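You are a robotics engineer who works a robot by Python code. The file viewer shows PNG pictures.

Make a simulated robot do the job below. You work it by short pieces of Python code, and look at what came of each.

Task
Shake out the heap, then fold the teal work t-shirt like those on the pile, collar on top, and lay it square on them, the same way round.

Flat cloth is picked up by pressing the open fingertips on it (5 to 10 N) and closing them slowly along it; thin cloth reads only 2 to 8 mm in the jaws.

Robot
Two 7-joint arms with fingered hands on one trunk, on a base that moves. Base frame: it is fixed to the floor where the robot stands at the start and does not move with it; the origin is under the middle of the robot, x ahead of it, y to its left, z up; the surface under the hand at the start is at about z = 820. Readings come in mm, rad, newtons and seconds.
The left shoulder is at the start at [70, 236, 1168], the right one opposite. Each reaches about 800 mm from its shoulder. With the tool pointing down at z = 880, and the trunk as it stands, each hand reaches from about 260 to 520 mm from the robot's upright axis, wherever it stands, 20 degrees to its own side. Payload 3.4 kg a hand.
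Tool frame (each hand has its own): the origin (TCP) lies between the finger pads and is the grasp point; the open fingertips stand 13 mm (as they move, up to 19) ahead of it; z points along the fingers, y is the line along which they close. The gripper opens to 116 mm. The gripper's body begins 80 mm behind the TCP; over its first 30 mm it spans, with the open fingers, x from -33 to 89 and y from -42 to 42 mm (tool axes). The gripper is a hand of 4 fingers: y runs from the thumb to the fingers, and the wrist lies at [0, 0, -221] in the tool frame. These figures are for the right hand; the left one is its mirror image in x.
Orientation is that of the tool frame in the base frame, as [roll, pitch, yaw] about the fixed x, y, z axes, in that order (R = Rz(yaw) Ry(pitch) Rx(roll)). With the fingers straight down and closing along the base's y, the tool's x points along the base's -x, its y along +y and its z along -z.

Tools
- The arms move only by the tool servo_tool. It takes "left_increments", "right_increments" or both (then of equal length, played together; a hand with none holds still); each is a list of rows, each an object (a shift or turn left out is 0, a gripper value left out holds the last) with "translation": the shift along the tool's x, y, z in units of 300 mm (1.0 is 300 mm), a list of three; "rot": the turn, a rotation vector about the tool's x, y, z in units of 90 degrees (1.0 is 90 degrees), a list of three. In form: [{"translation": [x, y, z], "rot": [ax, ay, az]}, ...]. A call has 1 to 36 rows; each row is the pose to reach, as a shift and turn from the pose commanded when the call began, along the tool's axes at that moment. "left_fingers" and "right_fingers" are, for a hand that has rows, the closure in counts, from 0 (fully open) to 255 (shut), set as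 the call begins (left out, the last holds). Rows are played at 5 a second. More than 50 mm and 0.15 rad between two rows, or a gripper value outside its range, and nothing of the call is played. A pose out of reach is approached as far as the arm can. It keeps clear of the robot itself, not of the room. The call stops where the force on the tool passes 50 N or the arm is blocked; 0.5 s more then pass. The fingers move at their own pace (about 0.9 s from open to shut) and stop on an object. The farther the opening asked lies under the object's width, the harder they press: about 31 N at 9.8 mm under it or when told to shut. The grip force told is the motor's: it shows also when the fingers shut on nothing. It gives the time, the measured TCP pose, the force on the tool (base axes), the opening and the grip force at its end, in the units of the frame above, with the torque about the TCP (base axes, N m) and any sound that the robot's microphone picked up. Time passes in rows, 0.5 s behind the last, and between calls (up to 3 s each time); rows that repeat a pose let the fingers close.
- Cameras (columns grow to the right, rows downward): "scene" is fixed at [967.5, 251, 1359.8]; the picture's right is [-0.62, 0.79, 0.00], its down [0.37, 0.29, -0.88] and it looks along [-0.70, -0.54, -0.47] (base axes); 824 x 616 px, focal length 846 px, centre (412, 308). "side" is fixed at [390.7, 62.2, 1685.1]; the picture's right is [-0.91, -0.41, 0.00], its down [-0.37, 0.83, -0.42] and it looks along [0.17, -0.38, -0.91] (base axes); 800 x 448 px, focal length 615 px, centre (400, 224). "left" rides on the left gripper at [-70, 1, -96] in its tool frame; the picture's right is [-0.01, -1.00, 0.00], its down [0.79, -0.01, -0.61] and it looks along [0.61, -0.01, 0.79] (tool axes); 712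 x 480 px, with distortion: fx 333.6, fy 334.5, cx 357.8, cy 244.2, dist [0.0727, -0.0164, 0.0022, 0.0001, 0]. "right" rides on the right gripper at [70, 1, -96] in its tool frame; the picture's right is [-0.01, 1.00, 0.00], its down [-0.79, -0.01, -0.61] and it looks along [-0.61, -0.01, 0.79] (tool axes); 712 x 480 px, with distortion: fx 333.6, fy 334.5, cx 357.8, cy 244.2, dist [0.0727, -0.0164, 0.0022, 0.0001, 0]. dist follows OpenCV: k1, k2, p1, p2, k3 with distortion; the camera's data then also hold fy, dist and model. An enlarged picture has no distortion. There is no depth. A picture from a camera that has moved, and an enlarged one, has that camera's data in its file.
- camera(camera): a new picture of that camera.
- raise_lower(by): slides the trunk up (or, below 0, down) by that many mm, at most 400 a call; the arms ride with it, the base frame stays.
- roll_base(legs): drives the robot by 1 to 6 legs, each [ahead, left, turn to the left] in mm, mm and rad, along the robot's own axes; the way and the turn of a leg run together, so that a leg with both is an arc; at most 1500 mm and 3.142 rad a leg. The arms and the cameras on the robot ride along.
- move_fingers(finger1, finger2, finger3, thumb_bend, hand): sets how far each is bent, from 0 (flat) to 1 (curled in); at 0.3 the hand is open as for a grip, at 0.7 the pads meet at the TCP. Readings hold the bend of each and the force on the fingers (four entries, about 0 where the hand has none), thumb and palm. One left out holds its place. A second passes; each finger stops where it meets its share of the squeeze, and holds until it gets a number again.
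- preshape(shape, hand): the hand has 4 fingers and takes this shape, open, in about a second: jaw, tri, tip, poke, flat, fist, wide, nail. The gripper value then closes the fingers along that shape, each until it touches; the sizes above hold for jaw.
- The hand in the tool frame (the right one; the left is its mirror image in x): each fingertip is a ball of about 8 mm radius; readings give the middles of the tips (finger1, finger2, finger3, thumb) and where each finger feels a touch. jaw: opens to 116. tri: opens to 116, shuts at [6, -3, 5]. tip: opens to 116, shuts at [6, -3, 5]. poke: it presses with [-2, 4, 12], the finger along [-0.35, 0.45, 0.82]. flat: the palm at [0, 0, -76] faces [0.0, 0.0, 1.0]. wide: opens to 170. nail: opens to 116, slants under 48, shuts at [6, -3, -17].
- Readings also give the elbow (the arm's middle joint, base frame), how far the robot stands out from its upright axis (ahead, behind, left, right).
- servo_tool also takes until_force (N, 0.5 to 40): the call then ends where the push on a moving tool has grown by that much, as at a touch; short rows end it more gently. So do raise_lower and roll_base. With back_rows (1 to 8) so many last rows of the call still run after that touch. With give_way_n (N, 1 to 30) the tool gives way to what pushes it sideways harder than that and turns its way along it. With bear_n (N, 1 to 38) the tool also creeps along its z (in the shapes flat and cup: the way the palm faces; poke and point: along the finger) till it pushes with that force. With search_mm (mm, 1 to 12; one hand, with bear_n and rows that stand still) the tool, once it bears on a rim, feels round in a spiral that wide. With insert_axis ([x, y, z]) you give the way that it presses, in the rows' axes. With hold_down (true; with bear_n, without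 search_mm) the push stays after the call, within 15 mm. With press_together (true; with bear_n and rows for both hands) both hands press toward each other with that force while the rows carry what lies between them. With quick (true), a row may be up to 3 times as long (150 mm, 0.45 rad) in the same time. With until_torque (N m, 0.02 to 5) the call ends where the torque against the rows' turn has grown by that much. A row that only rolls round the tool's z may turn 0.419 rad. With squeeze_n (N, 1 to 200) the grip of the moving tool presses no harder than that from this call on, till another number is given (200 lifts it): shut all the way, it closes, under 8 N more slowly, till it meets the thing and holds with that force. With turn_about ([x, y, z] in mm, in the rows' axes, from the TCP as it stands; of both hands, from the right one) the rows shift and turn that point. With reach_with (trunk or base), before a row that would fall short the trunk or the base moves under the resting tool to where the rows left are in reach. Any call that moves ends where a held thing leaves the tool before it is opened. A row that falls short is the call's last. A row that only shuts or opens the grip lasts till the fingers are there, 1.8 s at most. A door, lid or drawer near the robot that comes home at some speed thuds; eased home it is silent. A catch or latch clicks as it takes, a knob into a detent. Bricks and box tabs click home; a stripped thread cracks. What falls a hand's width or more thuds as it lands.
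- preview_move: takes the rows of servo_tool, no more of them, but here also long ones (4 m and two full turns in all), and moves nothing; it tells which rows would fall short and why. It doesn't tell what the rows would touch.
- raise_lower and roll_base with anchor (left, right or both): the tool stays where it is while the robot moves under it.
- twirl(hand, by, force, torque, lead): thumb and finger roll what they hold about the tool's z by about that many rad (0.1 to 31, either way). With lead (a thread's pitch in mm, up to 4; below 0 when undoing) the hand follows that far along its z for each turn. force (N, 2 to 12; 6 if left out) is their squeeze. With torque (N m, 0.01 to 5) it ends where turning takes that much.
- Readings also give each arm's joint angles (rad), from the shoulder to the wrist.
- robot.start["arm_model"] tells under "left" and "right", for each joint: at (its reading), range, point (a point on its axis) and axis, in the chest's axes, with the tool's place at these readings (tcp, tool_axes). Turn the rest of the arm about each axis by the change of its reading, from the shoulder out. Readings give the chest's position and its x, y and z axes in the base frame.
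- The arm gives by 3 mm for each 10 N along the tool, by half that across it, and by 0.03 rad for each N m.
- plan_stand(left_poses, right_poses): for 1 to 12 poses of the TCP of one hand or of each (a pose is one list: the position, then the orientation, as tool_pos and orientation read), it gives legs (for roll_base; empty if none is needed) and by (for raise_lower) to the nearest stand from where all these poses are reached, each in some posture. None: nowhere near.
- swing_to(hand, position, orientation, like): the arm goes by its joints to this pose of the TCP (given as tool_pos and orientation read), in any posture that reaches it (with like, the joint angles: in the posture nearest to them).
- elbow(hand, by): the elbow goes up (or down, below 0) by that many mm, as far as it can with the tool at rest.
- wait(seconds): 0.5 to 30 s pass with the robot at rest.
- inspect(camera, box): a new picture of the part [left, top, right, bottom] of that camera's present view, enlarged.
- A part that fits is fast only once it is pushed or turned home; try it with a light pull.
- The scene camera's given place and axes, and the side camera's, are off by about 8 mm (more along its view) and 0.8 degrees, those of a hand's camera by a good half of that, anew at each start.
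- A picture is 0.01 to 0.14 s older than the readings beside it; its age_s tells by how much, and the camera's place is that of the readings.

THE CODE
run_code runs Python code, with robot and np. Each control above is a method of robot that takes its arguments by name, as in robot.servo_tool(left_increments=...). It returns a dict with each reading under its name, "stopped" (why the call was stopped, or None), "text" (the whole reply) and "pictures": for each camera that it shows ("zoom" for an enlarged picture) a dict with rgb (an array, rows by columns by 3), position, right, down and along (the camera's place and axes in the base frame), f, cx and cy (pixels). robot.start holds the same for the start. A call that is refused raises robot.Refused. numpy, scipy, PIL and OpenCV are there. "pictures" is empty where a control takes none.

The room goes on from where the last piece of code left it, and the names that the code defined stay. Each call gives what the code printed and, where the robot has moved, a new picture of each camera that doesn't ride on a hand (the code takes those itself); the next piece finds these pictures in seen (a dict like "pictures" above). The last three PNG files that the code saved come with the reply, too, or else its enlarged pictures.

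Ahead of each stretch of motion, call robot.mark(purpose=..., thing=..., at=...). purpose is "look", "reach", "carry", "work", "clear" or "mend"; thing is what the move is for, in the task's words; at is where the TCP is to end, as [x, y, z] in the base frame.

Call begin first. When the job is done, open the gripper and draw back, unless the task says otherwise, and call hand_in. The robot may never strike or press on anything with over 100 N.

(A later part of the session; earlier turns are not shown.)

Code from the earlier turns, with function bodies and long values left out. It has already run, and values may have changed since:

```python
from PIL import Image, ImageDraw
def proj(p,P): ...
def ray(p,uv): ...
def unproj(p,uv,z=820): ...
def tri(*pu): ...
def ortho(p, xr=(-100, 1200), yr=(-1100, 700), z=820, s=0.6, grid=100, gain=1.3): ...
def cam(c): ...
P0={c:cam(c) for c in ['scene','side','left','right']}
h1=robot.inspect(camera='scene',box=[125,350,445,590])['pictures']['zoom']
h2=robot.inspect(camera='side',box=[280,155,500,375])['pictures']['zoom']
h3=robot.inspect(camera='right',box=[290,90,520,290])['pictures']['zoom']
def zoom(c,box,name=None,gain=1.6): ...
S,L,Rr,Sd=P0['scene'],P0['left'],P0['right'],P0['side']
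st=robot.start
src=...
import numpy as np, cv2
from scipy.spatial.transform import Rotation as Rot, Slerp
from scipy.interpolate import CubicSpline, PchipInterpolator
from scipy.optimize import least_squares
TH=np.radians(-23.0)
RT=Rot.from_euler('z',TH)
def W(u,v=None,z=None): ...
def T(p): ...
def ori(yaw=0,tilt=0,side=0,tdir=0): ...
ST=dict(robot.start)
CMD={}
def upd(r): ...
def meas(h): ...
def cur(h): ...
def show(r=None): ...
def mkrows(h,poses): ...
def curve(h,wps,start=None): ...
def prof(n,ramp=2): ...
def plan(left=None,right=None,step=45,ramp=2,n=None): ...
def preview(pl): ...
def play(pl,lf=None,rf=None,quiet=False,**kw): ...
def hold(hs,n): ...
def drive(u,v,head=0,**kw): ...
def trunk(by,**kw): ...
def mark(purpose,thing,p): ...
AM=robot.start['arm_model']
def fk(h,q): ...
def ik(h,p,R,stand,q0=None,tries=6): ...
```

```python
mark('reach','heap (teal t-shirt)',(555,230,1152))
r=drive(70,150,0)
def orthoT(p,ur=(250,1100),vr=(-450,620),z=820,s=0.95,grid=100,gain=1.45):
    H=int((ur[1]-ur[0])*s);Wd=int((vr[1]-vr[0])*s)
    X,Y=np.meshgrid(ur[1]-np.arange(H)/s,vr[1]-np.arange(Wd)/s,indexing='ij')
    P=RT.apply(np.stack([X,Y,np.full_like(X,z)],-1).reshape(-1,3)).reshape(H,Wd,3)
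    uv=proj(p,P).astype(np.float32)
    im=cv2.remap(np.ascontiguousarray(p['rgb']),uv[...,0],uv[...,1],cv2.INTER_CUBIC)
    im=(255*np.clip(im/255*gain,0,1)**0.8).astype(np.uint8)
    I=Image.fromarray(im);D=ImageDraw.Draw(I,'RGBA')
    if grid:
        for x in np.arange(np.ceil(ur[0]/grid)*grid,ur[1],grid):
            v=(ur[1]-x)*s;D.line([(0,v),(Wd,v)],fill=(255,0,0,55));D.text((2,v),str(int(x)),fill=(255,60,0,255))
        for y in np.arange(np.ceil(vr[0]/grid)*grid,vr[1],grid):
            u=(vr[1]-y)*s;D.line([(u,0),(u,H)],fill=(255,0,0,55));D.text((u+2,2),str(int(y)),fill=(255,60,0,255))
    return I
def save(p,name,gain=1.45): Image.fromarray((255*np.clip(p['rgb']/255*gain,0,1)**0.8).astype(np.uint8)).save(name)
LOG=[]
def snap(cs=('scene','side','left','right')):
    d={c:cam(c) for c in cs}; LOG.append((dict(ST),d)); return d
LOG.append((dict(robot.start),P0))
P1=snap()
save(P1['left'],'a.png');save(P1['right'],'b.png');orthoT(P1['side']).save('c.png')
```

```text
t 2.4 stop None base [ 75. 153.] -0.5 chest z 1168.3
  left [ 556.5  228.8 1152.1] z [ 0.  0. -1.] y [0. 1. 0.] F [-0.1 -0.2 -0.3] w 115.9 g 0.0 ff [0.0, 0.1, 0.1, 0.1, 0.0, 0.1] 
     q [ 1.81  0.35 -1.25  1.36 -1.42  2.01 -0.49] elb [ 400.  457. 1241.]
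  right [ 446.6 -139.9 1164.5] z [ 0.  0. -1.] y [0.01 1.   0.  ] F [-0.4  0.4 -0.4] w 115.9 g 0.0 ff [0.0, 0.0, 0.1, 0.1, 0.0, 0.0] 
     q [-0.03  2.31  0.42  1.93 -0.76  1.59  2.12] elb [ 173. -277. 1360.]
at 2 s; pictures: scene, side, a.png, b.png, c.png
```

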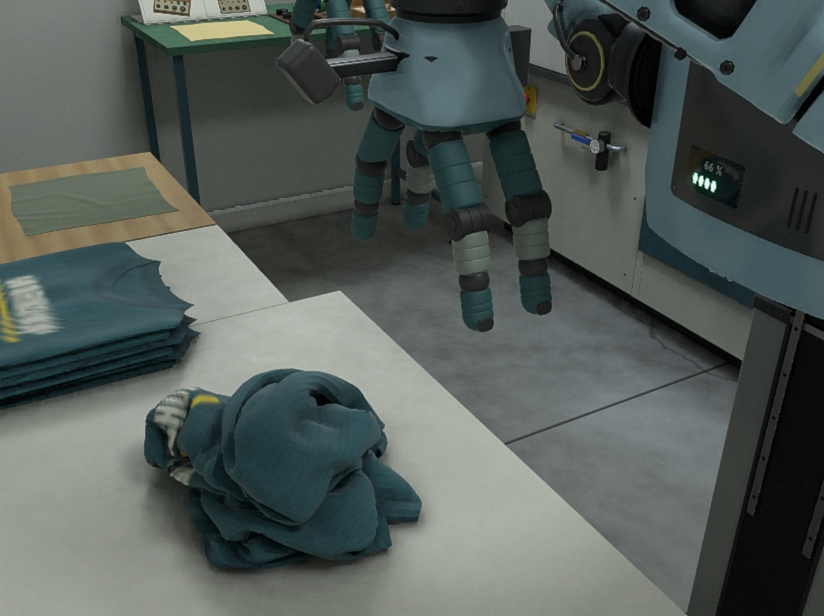

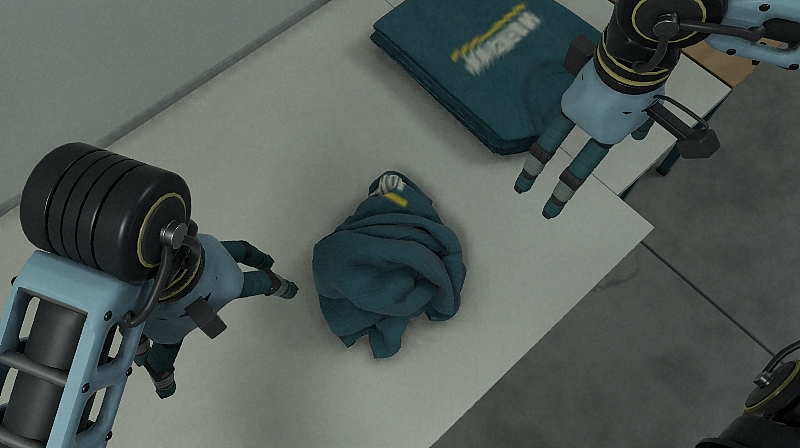

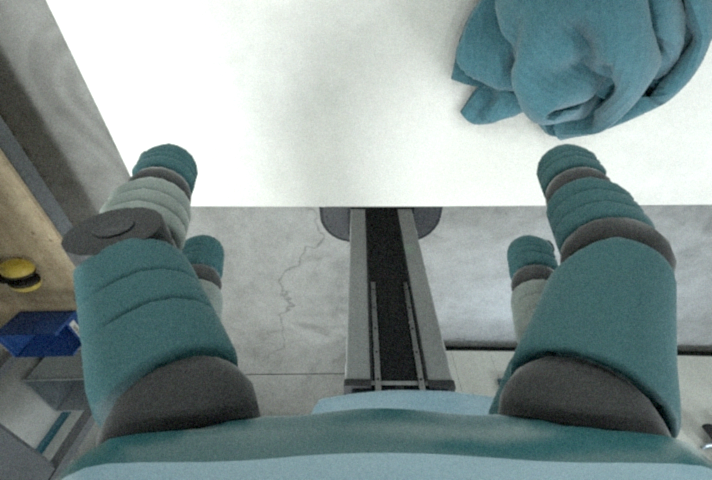

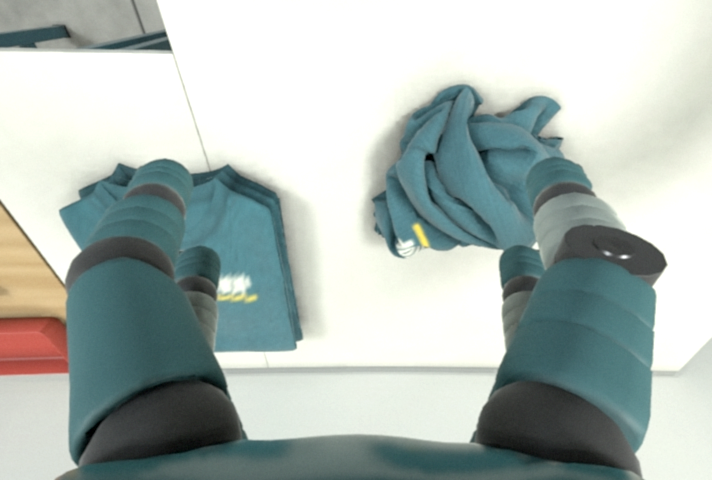

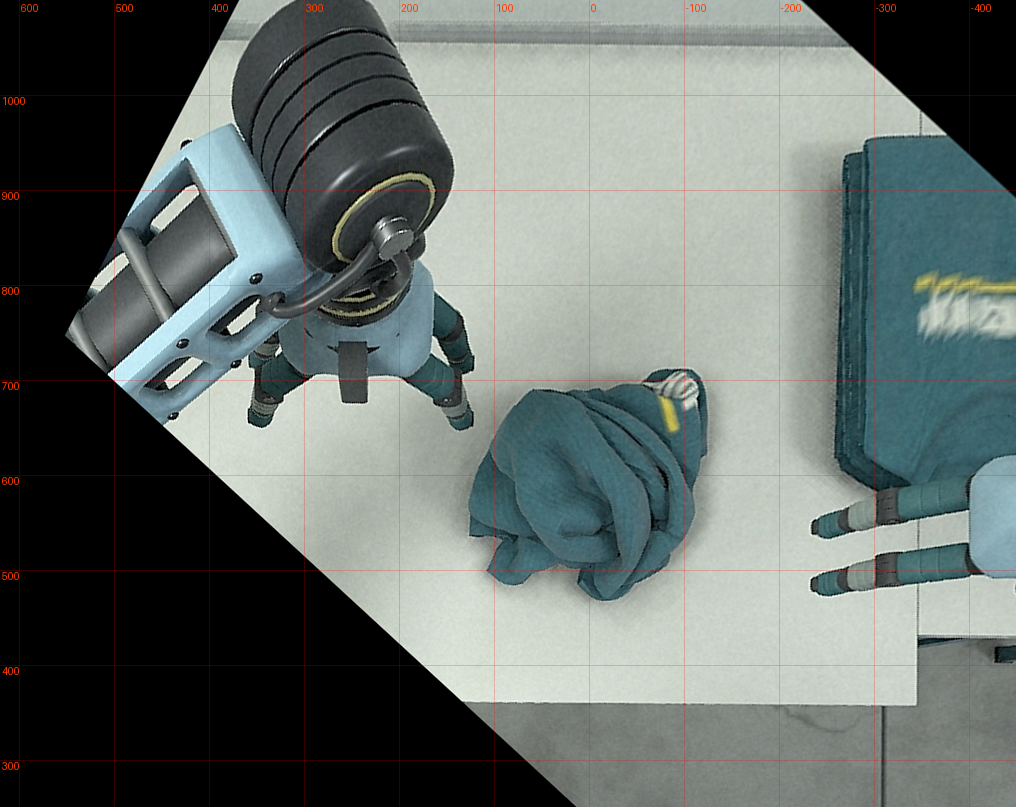

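```python
za=zoom('side',[320,290,455,366]); zb=zoom('left',[430,30,590,138],'b.png',1.7)
orthoT(za,(440,600),(0,170),z=832,s=5,grid=20,gain=2).save('a.png')
orthoT(zb,(440,600),(0,170),z=832,s=5,grid=20,gain=1.6).save('c.png')
```

```text
at 2 s; pictures: b.png, a.png, c.png
```

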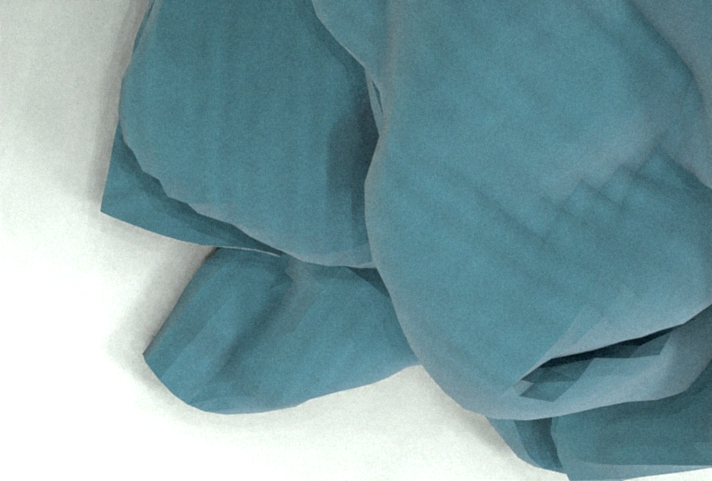

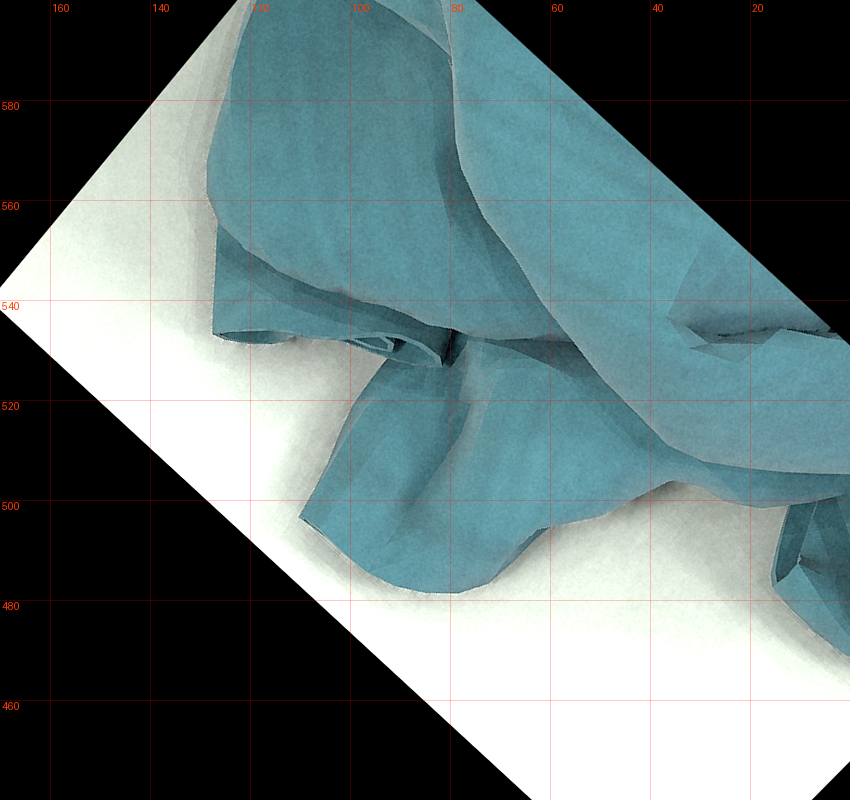

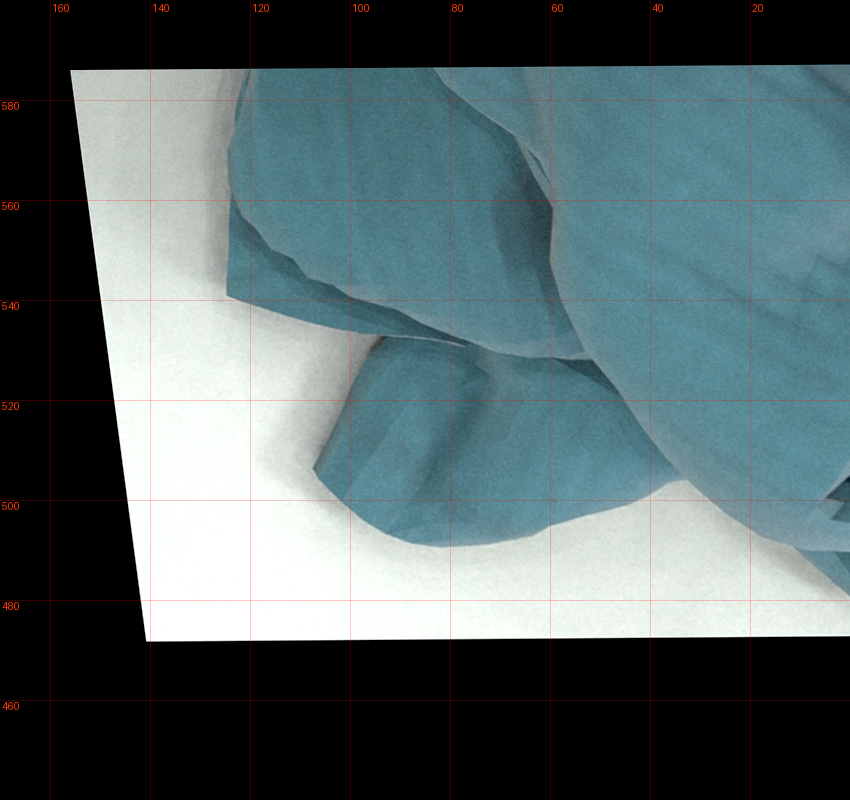

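```python
pl=plan(left=[((490,125,1000),ori(30)),((485,100,915),ori(55))])
preview(pl)
```

```text
21 rows; every row is in reach
left fingertips at the last pose, as now bent (base frame): [[419.0, -115.0, 910.0], [439.0, -147.0, 910.0], [551.0, -77.0, 910.0], [531.0, -45.0, 910.0]]
at 2 s; pictures: scene, side
```

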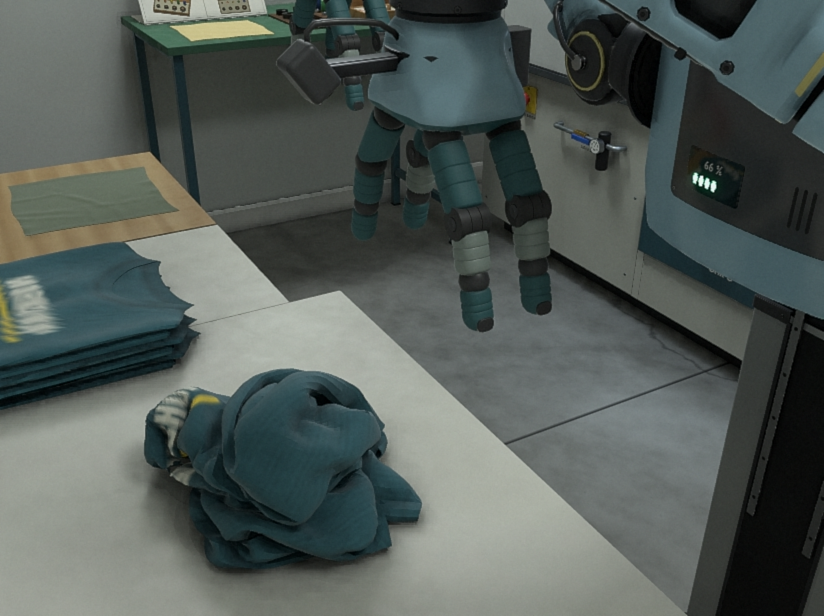

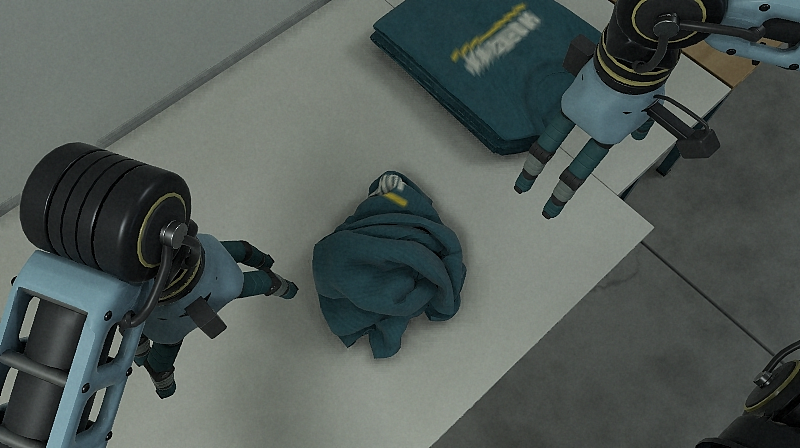

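```python
mark('reach','heap (teal t-shirt)',(495,95,835))
r=play(pl,lf=130)
P=snap()
save(P['left'],'a.png')
zb=zoom('left',[250,110,470,260],'b.png',1.6)
print(ST['left_fingertips'])
```

```text
t 7.7 stop None base [ 76. 153.] -0.5 chest z 1168.1
  left [484.5 100.6 915.1] z [-0. -0. -1.] y [-0.57 -0.82  0.  ] F [-3.9 -5.8 -1.3] w 56.2 g 0.1 ff [0.1, 0.1, 0.0, 0.0, 0.0, 0.0] 
     q [ 1.84  0.08 -1.94  1.6  -1.3   1.23  2.38] elb [ 412.  384. 1231.]
  right [ 447.2 -140.  1164.3] z [ 0.  0. -1.] y [0.01 1.   0.  ] F [-0.3 -0.  -1.1] w 115.9 g 0.2 ff [0.0, 0.1, 0.0, 0.1, 0.0, 0.0] 
     q [-0.03  2.31  0.42  1.93 -0.76  1.59  2.12] elb [ 174. -277. 1360.]
[[-18.8, 36.0, 5.3], [19.1, 35.7, 5.4], [18.5, -35.1, 4.9], [-18.7, -37.0, 4.3]]
at 8 s; pictures: scene, side, a.png, b.png
```

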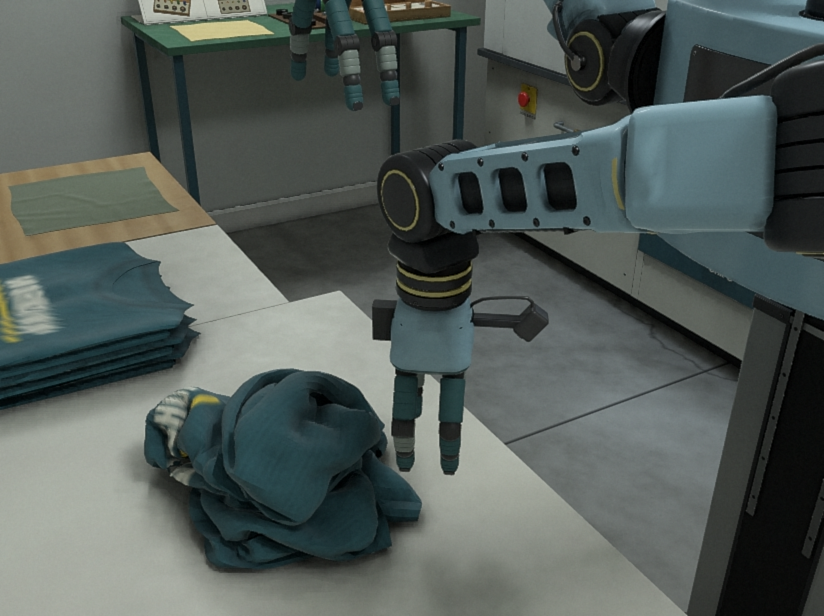

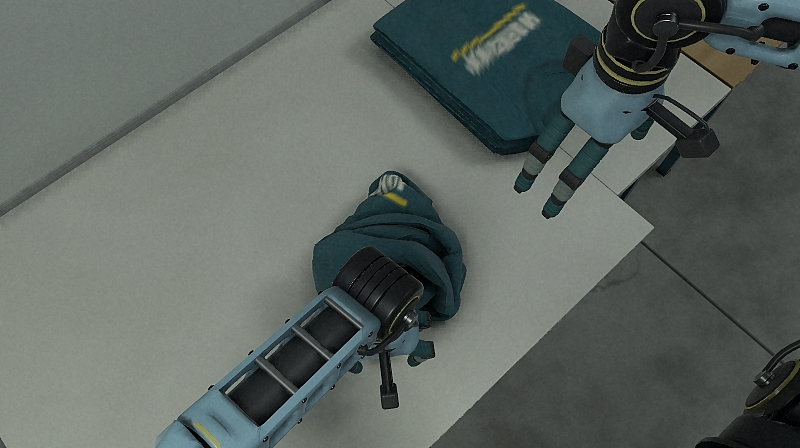

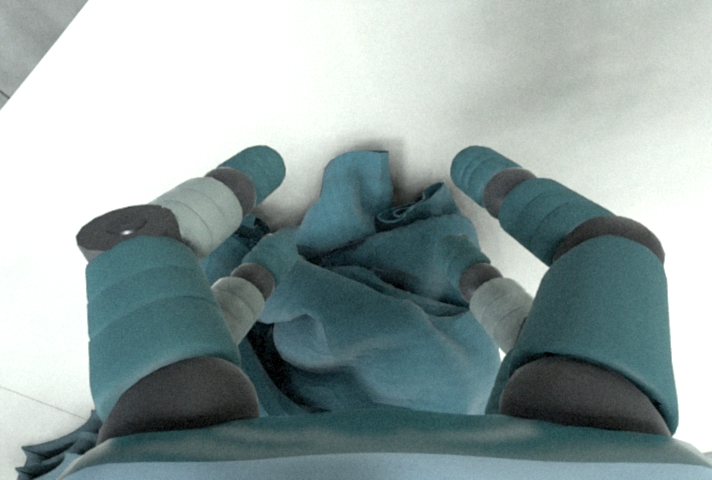

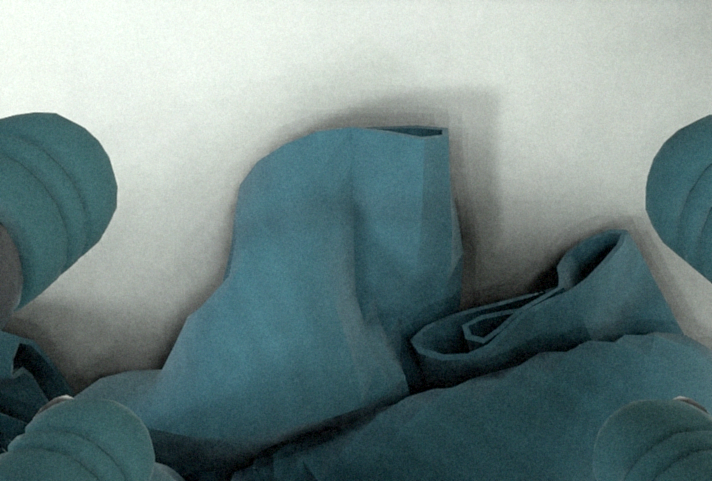

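```python
X,e=tri((zb,(447,128)),(h1,(755,438)),(h2,(368,414)),(h3,(590,183)));print(T(X).round(1),e)
X,e=tri((zb,(627,230)),(h1,(685,503)),(h2,(314,391)),(h3,(573,248)));print(T(X).round(1),e)
for uv in[(447,128),(240,185),(462,300),(228,280),(340,200),(627,230),(415,340)]: print(uv,T(unproj(zb,uv,832)).round())
I=orthoT(zb,(440,600),(0,170),z=830,s=5,grid=20,gain=1.6);I.save('a.png')
print(r['text'])
```

```text
[499.4 107.5 831.3] [6.8, 8.3, 3.2, 1.9]
[536.4 124.2 831.1] [7.9, 8.4, 3.2, 3.1]
(447, 128) [494. 113. 832.]
(240, 185) [482.  77. 832.]
(462, 300) [525.  98. 832.]
(228, 280) [496.  63. 832.]
(340, 200) [495.  90. 832.]
(627, 230) [529. 130. 832.]
(415, 340) [528.  85. 832.]
clock: 7.7
left_tool_pos: [485.3, -96.7, 915.1]
left_orientation: [3.138, 0.0, -1.014]
left_ft_force: [-5.8, -3.8, -1.3]
left_torque: [0.52, -0.96, 0.15]
left_gripper_width: 56.2
left_grip_force: 0.1
left_shape: jaw
left_bend: [0.51, 0.51, 0.51, 0.5]
left_finger forces: [0.1, 0.1, 0.0, 0.0, 0.0, 0.0]
left_fingertips: [[-18.8, 36.0, 5.3], [19.1, 35.7, 5.4], [18.5, -35.1, 4.9], [-18.7, -37.0, 4.3]]
left_joint angles: [1.838, 0.082, -1.936, 1.597, -1.299, 1.229, 2.381]
left_elbow: [529.0, 193.0, 1231.0]
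right_tool_pos: [357.0, -303.6, 1164.3]
right_orientation: [3.14, 0.0, 2.735]
right_ft_force: [-0.3, 0.1, -1.1]
right_torque: [0.0, -0.04, 0.01]
right_gripper_width: 115.9
right_grip_force: 0.2
right_shape: jaw
right_bend: [0.3, 0.3, 0.3, 0.3]
right_finger forces: [0.0, 0.1, 0.0, 0.1, 0.0, 0.0]
right_fingertips: [[18.8, 66.1, 3.8], [-18.5, 66.7, 4.5], [-18.8, -65.6, 4.8], [19.0, -66.2, 5.2]]
right_joint angles: [-0.03, 2.311, 0.419, 1.929, -0.757, 1.588, 2.115]
right_elbow: [52.0, -323.0, 1360.0]
left joints allow a turn about the tool's z of: [5.411, -0.698]
trunk travel left (down, up): [-675.0, 265.0]
robot x, y, heading: [129.2, 111.1, -0.41]
stands out: [470.0, 260.0, 300.0, 510.0]
chest position: [129.4, 110.2, 1168.1]
chest axes: [[0.9194, -0.3934, -0.0024], [0.3934, 0.9194, 0.0012], [0.0017, -0.0021, 1.0]]
at 8 s; pictures: a.png
```

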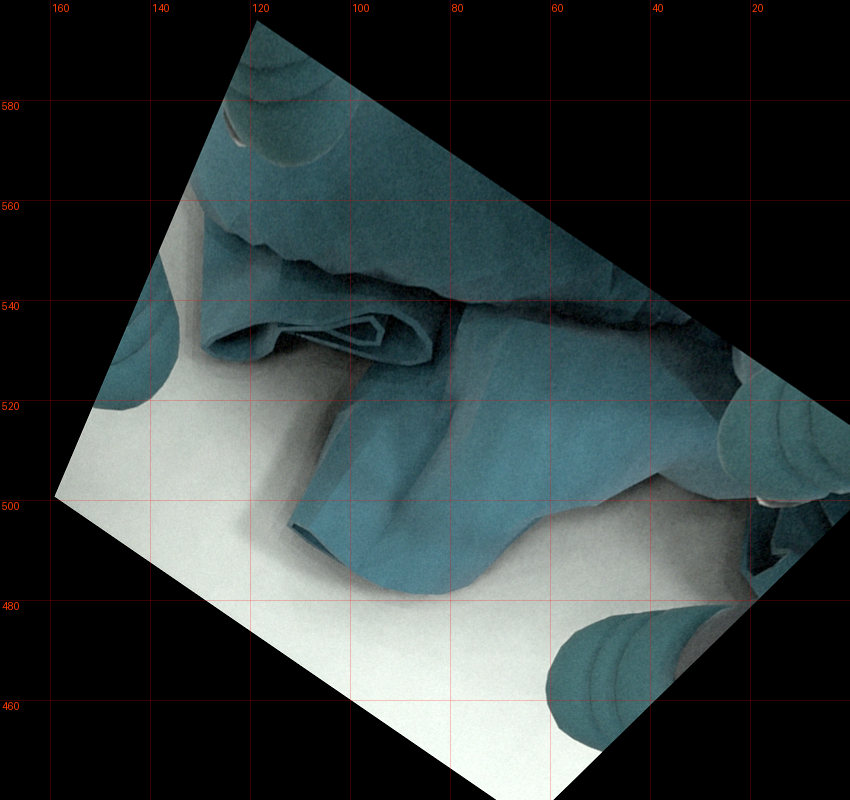

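```python
r=play(plan(left=[((484.5,101,845),ori(55))],step=30),lf=152,quiet=True)
r=play(plan(left=[((484.5,101,822),ori(55))],n=6,ramp=0),until_force=5)
P=snap(('left',)); save(P['left'],'a.png')
```

```text
t 10.5 stop stopped in row 5 (left hand): the force on the tool changed by as much as was asked; the commanded pose now lies on the row's line, as far along as the tool got base [ 76. 153.] -0.5 chest z 1168.0
  left [484.3 102.1 834.1] z [-0. -0. -1.] y [-0.57 -0.82  0.  ] F [-0.2 -0.4 -0.2] w 46.9 g 0.1 ff [0.0, 0.0, 0.1, 0.0, 0.1, 0.0] 
     q [ 1.7   0.03 -2.05  1.53 -1.41  1.1   2.4 ] elb [ 417.  371. 1189.]
  right [ 447.6 -140.  1164.1] z [-0.  0. -1.] y [0.01 1.   0.  ] F [-0.5 -0.6  0.1] w 115.9 g 0.0 ff [0.0, 0.0, 0.0, 0.1, 0.1, 0.0] 
     q [-0.03  2.31  0.42  1.93 -0.76  1.59  2.12] elb [ 174. -277. 1360.]
at 10 s; pictures: scene, side, a.png
```

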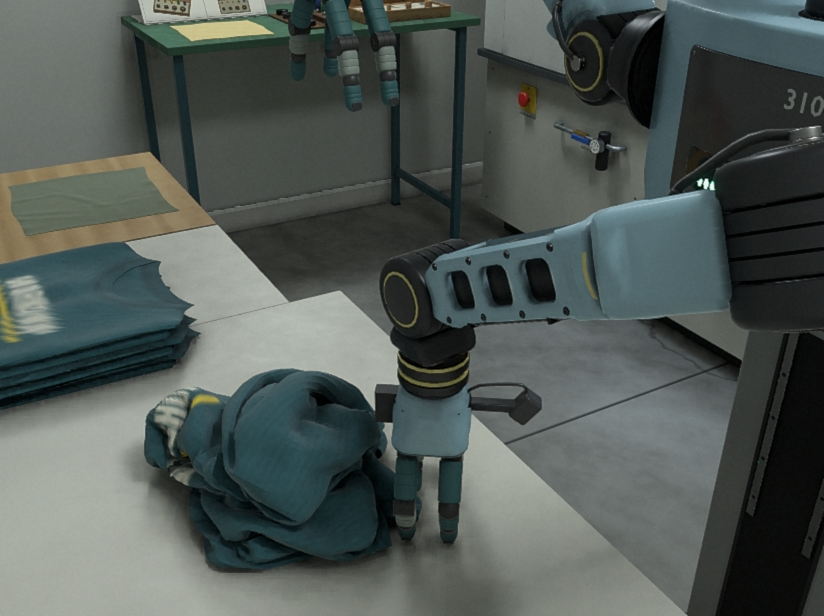

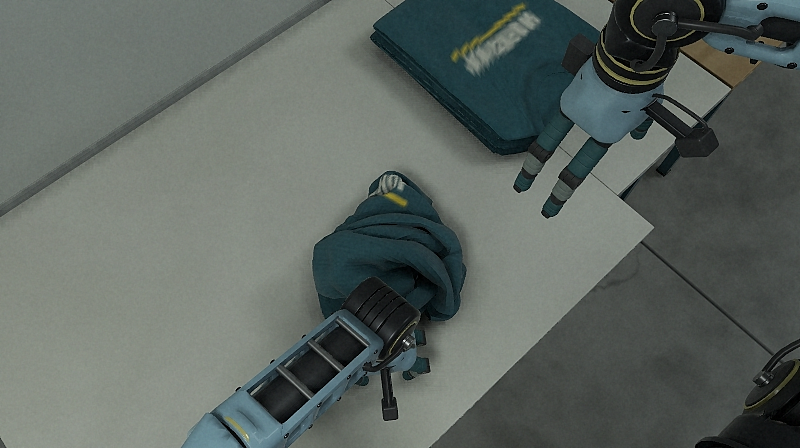

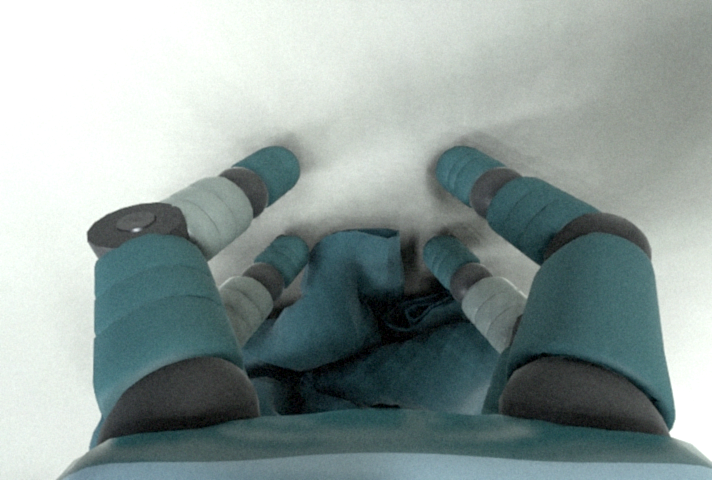

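```python
pl=plan(left=[((491,97.5,834),ori(55))],n=2,ramp=0)
r=play(pl,bear_n=4,quiet=True)
r=play(hold(['left'],6),lf=255,bear_n=4)
P=snap(('left',)); save(P['left'],'a.png')
```

```text
t 13.4 stop None base [ 76. 153.] -0.5 chest z 1168.1
  left [491.4  97.9 834.2] z [ 0.    0.01 -1.  ] y [-0.57 -0.82 -0.01] F [0.9 0.7 5.3] w 8.7 g 0.0 ff [0.1, 0.4, 2.3, 0.0, 2.3, 0.0] 
     q [ 1.68  0.   -2.05  1.48 -1.41  1.12  2.38] elb [ 417.  364. 1186.]
  right [ 447.1 -139.7 1164.4] z [-0. -0. -1.] y [ 0.01  1.   -0.  ] F [-0.1 -0.   0.2] w 115.9 g 0.1 ff [0.0, 0.0, 0.1, 0.0, 0.1, 0.1] 
     q [-0.03  2.31  0.42  1.93 -0.76  1.59  2.11] elb [ 174. -277. 1360.]
at 13 s; pictures: scene, side, a.png
```

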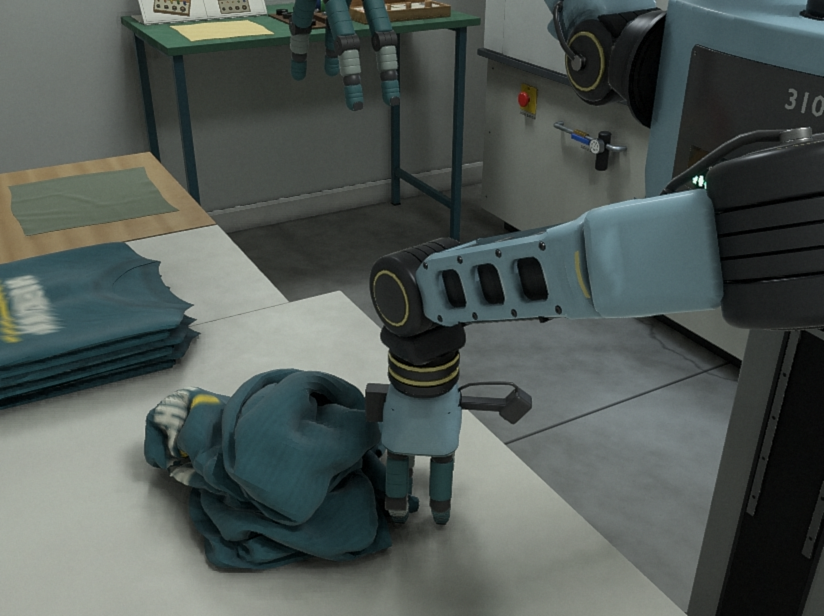

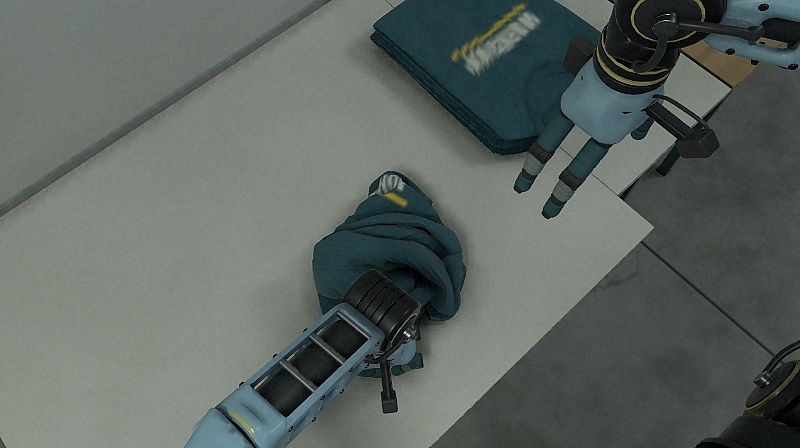

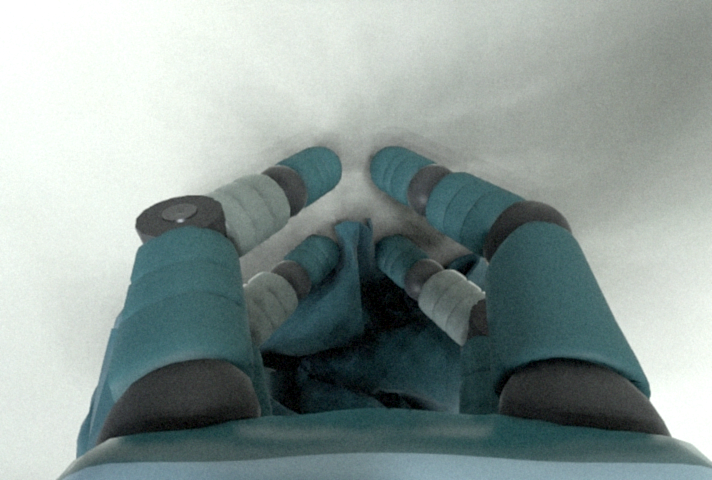

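```python
r=robot.camera(camera='left'); print(r['text'][:700])
zb=zoom('left',[270,170,450,300],'a.png',1.8)
```

```text
taken
at 15 s; pictures: a.png
```

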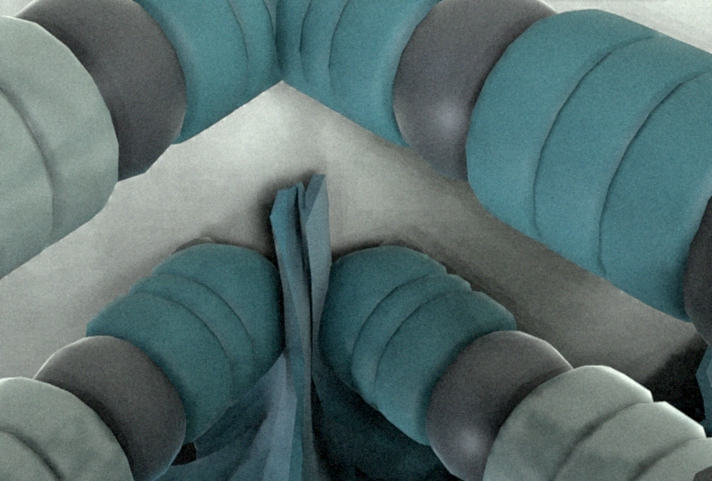

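```python
mark('work','heap (teal t-shirt)',(600,270,1300))
pl=plan(left=[((490,115,900),ori(50)),((530,200,1100),ori(25,30)),((600,270,1300),ori(0,70))],step=42)
r=preview(pl)
if 'every row' in r['text']:
    r=play(pl)
    P=snap(); save(P['left'],'a.png'); save(P['right'],'b.png')
```

```text
16 rows; every row is in reach
left fingertips at the last pose, as now bent (base frame): [[664.0, 33.0, 1285.0], [649.0, -2.0, 1281.0], [653.0, -3.0, 1297.0], [666.0, 32.0, 1293.0]]
t 18.7 stop None base [ 76. 153.] -0.5 chest z 1167.9
  left [ 600.3  271.2 1298. ] z [ 0.94  0.   -0.34] y [-0.34 -0.   -0.94] F [ 2.2  1.5 -2.1] w 0.0 g 31.0 ff [0.0, 0.0, 0.0, 0.0, 0.0, 0.0] 
     q [ 2.55  0.74 -1.86  2.08 -1.97  1.28  1.44] elb [ 275.  552. 1346.]
  right [ 447.2 -139.3 1164.5] z [-0. -0. -1.] y [ 0.01  1.   -0.  ] F [0.2 0.6 0.4] w 115.9 g 0.1 ff [0.1, 0.1, 0.0, 0.0, 0.0, 0.1] 
     q [-0.03  2.31  0.42  1.93 -0.76  1.59  2.11] elb [ 174. -277. 1360.]
at 19 s; pictures: scene, side, a.png, b.png
```

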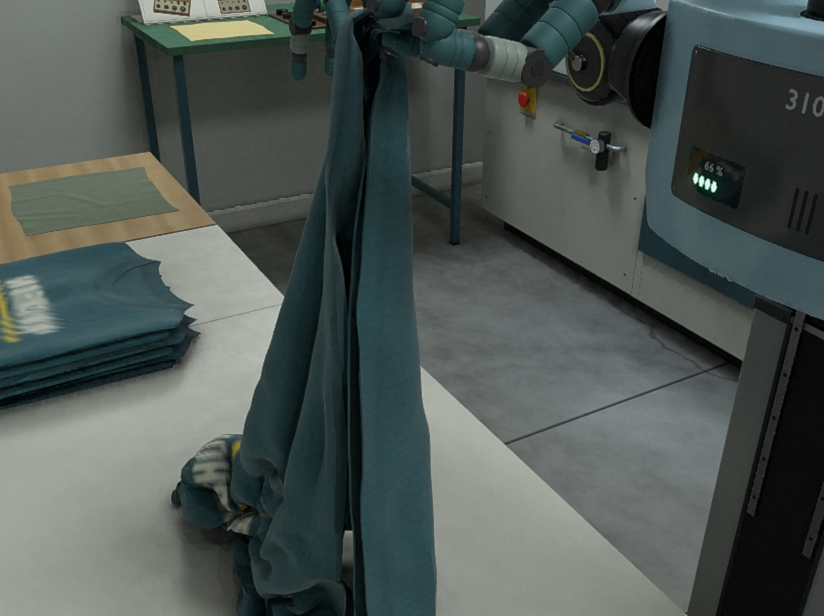

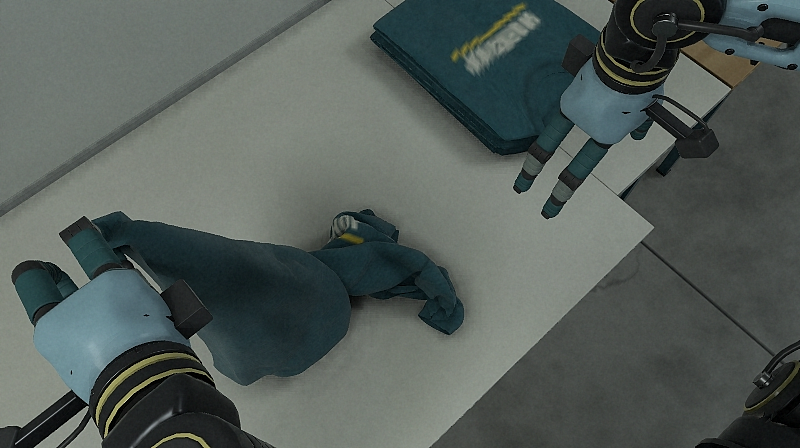

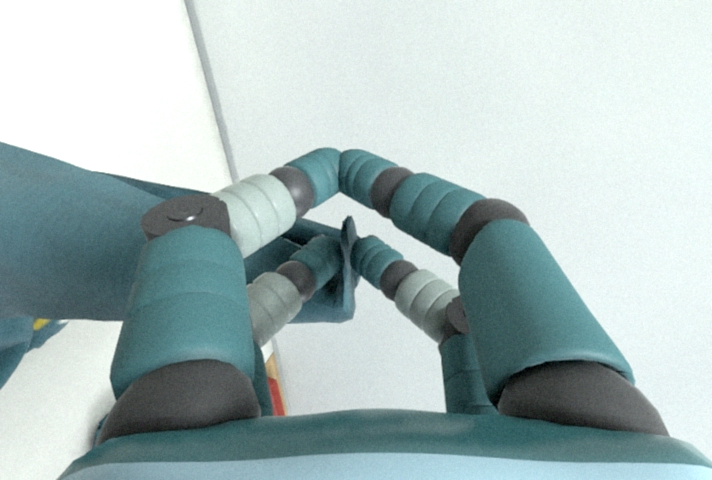

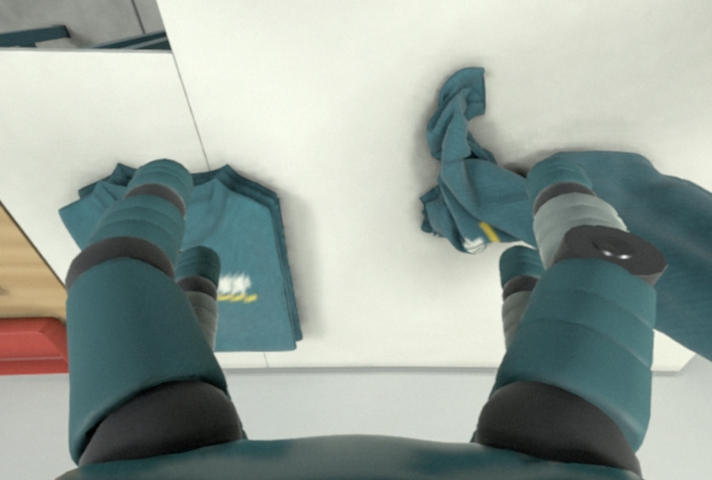

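```python
z1=zoom('side',[200,190,480,400],'a.png',2)
z2=zoom('right',[390,50,600,270],'b.png',1.7)
z3=zoom('scene',[150,380,460,616],'c.png',2)
```

```text
at 20 s; pictures: a.png, b.png, c.png
```

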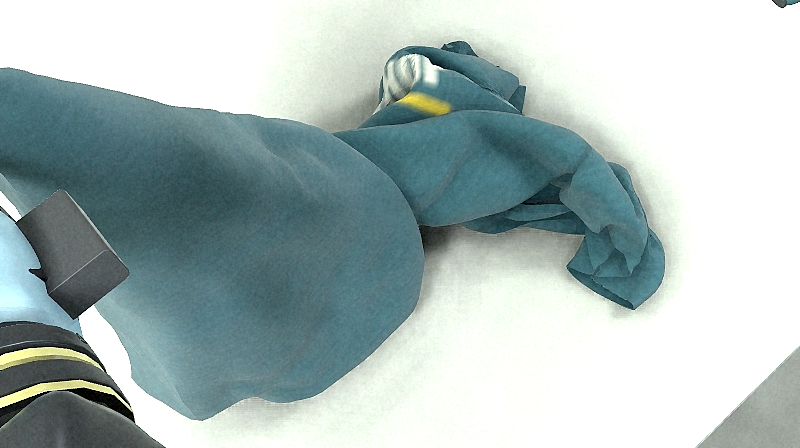

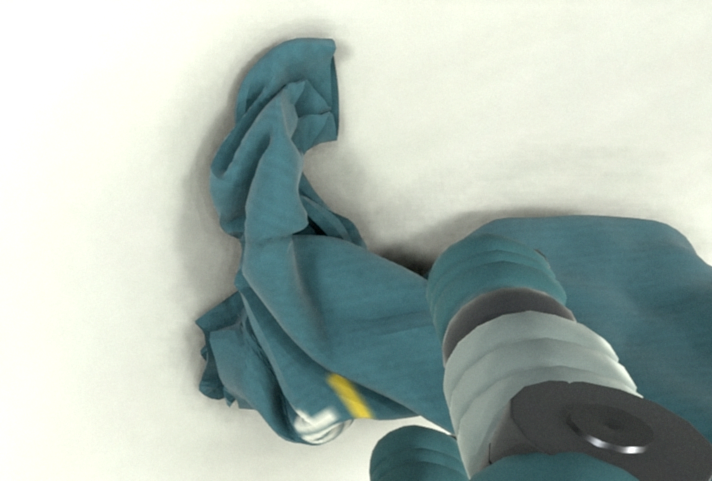

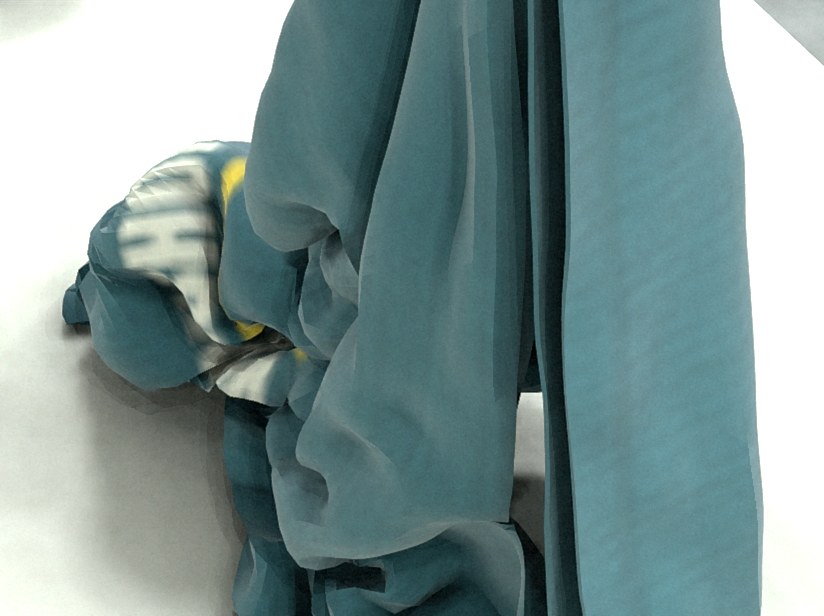

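```python
mark('work','heap (teal t-shirt)',(650,300,1790))
r=trunk(260)
pl=plan(left=[((650,300,1790),ori(0,85))],step=42)
r=preview(pl)
if 'every row' in r['text']:
    r=play(pl)
    P=snap(); save(P['left'],'a.png'); save(P['right'],'b.png')
```

```text
t 23.8 stop None base [ 76. 153.] -0.5 chest z 1428.4
  left [ 600.   271.3 1556. ] z [ 0.94  0.   -0.34] y [-0.34 -0.   -0.94] F [ 1.8  2.1 -2.6] w 0.0 g 30.8 ff [0.1, 0.0, 0.0, 0.0, 0.1, 0.0] 
     q [ 2.55  0.74 -1.87  2.09 -1.97  1.28  1.44] elb [ 275.  553. 1607.]
  right [ 447.8 -139.2 1422.9] z [-0. -0. -1.] y [ 0.01  1.   -0.  ] F [-0.4 -0.5  0.1] w 115.9 g 0.0 ff [0.1, 0.1, 0.0, 0.1, 0.0, 0.0] 
     q [-0.04  2.31  0.42  1.93 -0.76  1.59  2.12] elb [ 174. -278. 1620.]
8 rows; every row is in reach
left fingertips at the last pose, as now bent (base frame): [[724.0, 39.0, 1779.0], [709.0, 4.0, 1776.0], [711.0, 4.0, 1793.0], [724.0, 39.0, 1788.0]]
t 26.3 stop None base [ 76. 153.] -0.5 chest z 1427.4
  left [ 649.9  299.2 1791.6] z [ 1.    0.   -0.09] y [-0.09  0.   -1.  ] F [ 2.   2.5 -2.9] w 0.0 g 31.1 ff [0.0, 0.0, 0.0, 0.1, 0.0, 0.0] 
     q [ 2.62  0.53 -1.74  1.36 -1.88  1.13  0.94] elb [ 272.  502. 1643.]
  right [ 447.6 -139.  1424.3] z [-0. -0. -1.] y [ 0.01  1.   -0.  ] F [-0.4  0.4  0.1] w 115.9 g 0.1 ff [0.0, 0.0, 0.0, 0.1, 0.1, 0.1] 
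     q [-0.03  2.31  0.42  1.93 -0.76  1.59  2.12] elb [ 174. -277. 1620.]
at 27 s; pictures: scene, side, a.png, b.png
```

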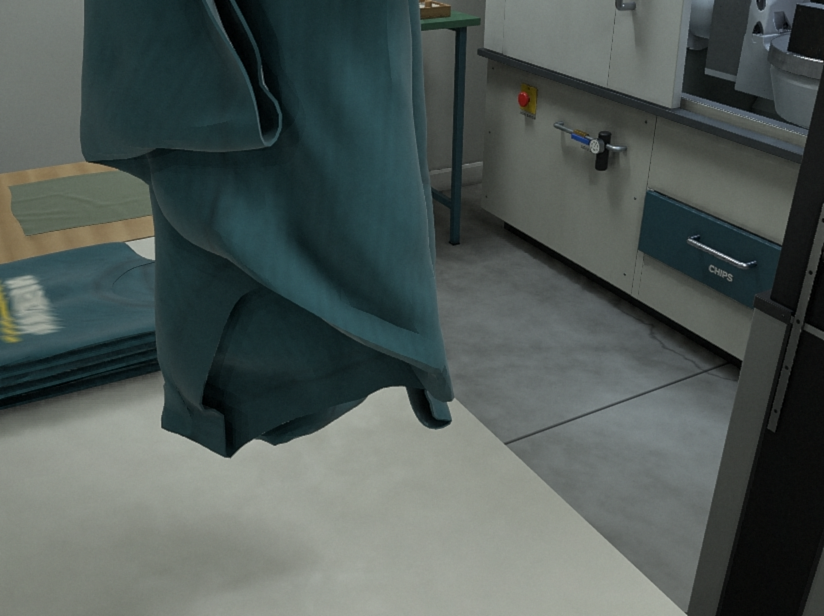

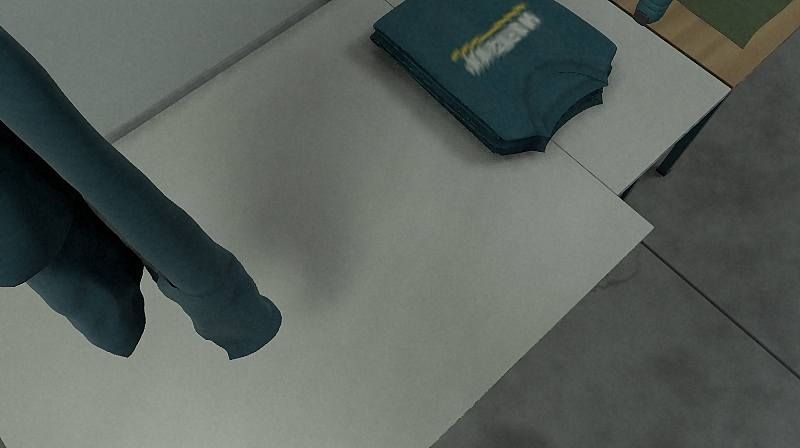

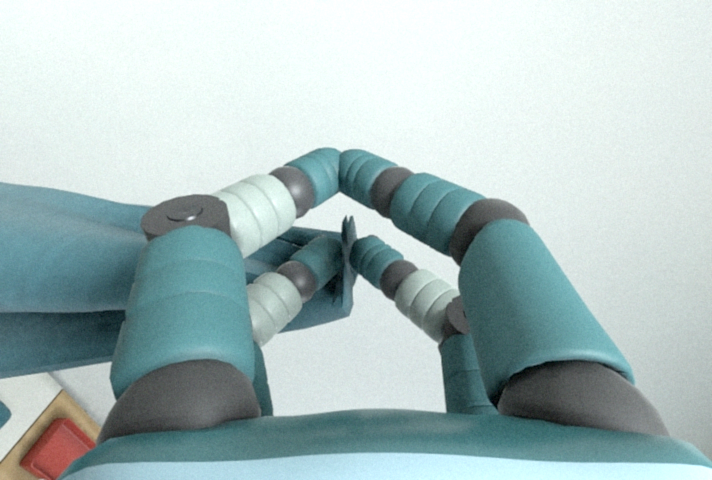

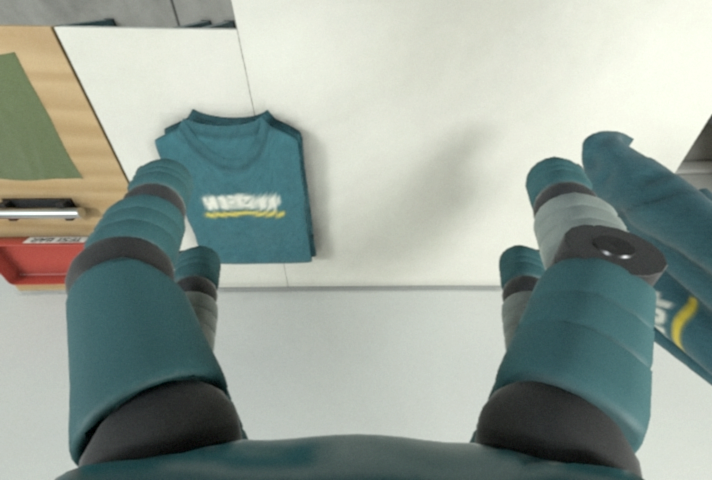

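```python
P=snap(); PP=P
zp_side=zoom('side',[350,0,640,170]); zp_right=zoom('right',[140,95,340,280])
orthoT(zp_right,(520,980),(-600,-200),z=875,s=1.8,grid=50).save('a.png')
orthoT(zp_side,(520,980),(-600,-200),z=875,s=1.8,grid=50,gain=2).save('b.png')
im=np.hstack([P['scene']['rgb'][:448],P['side']['rgb']]); save({'rgb':im},'c.png',1.8)
```

```text
at 30 s; pictures: a.png, b.png, c.png
```

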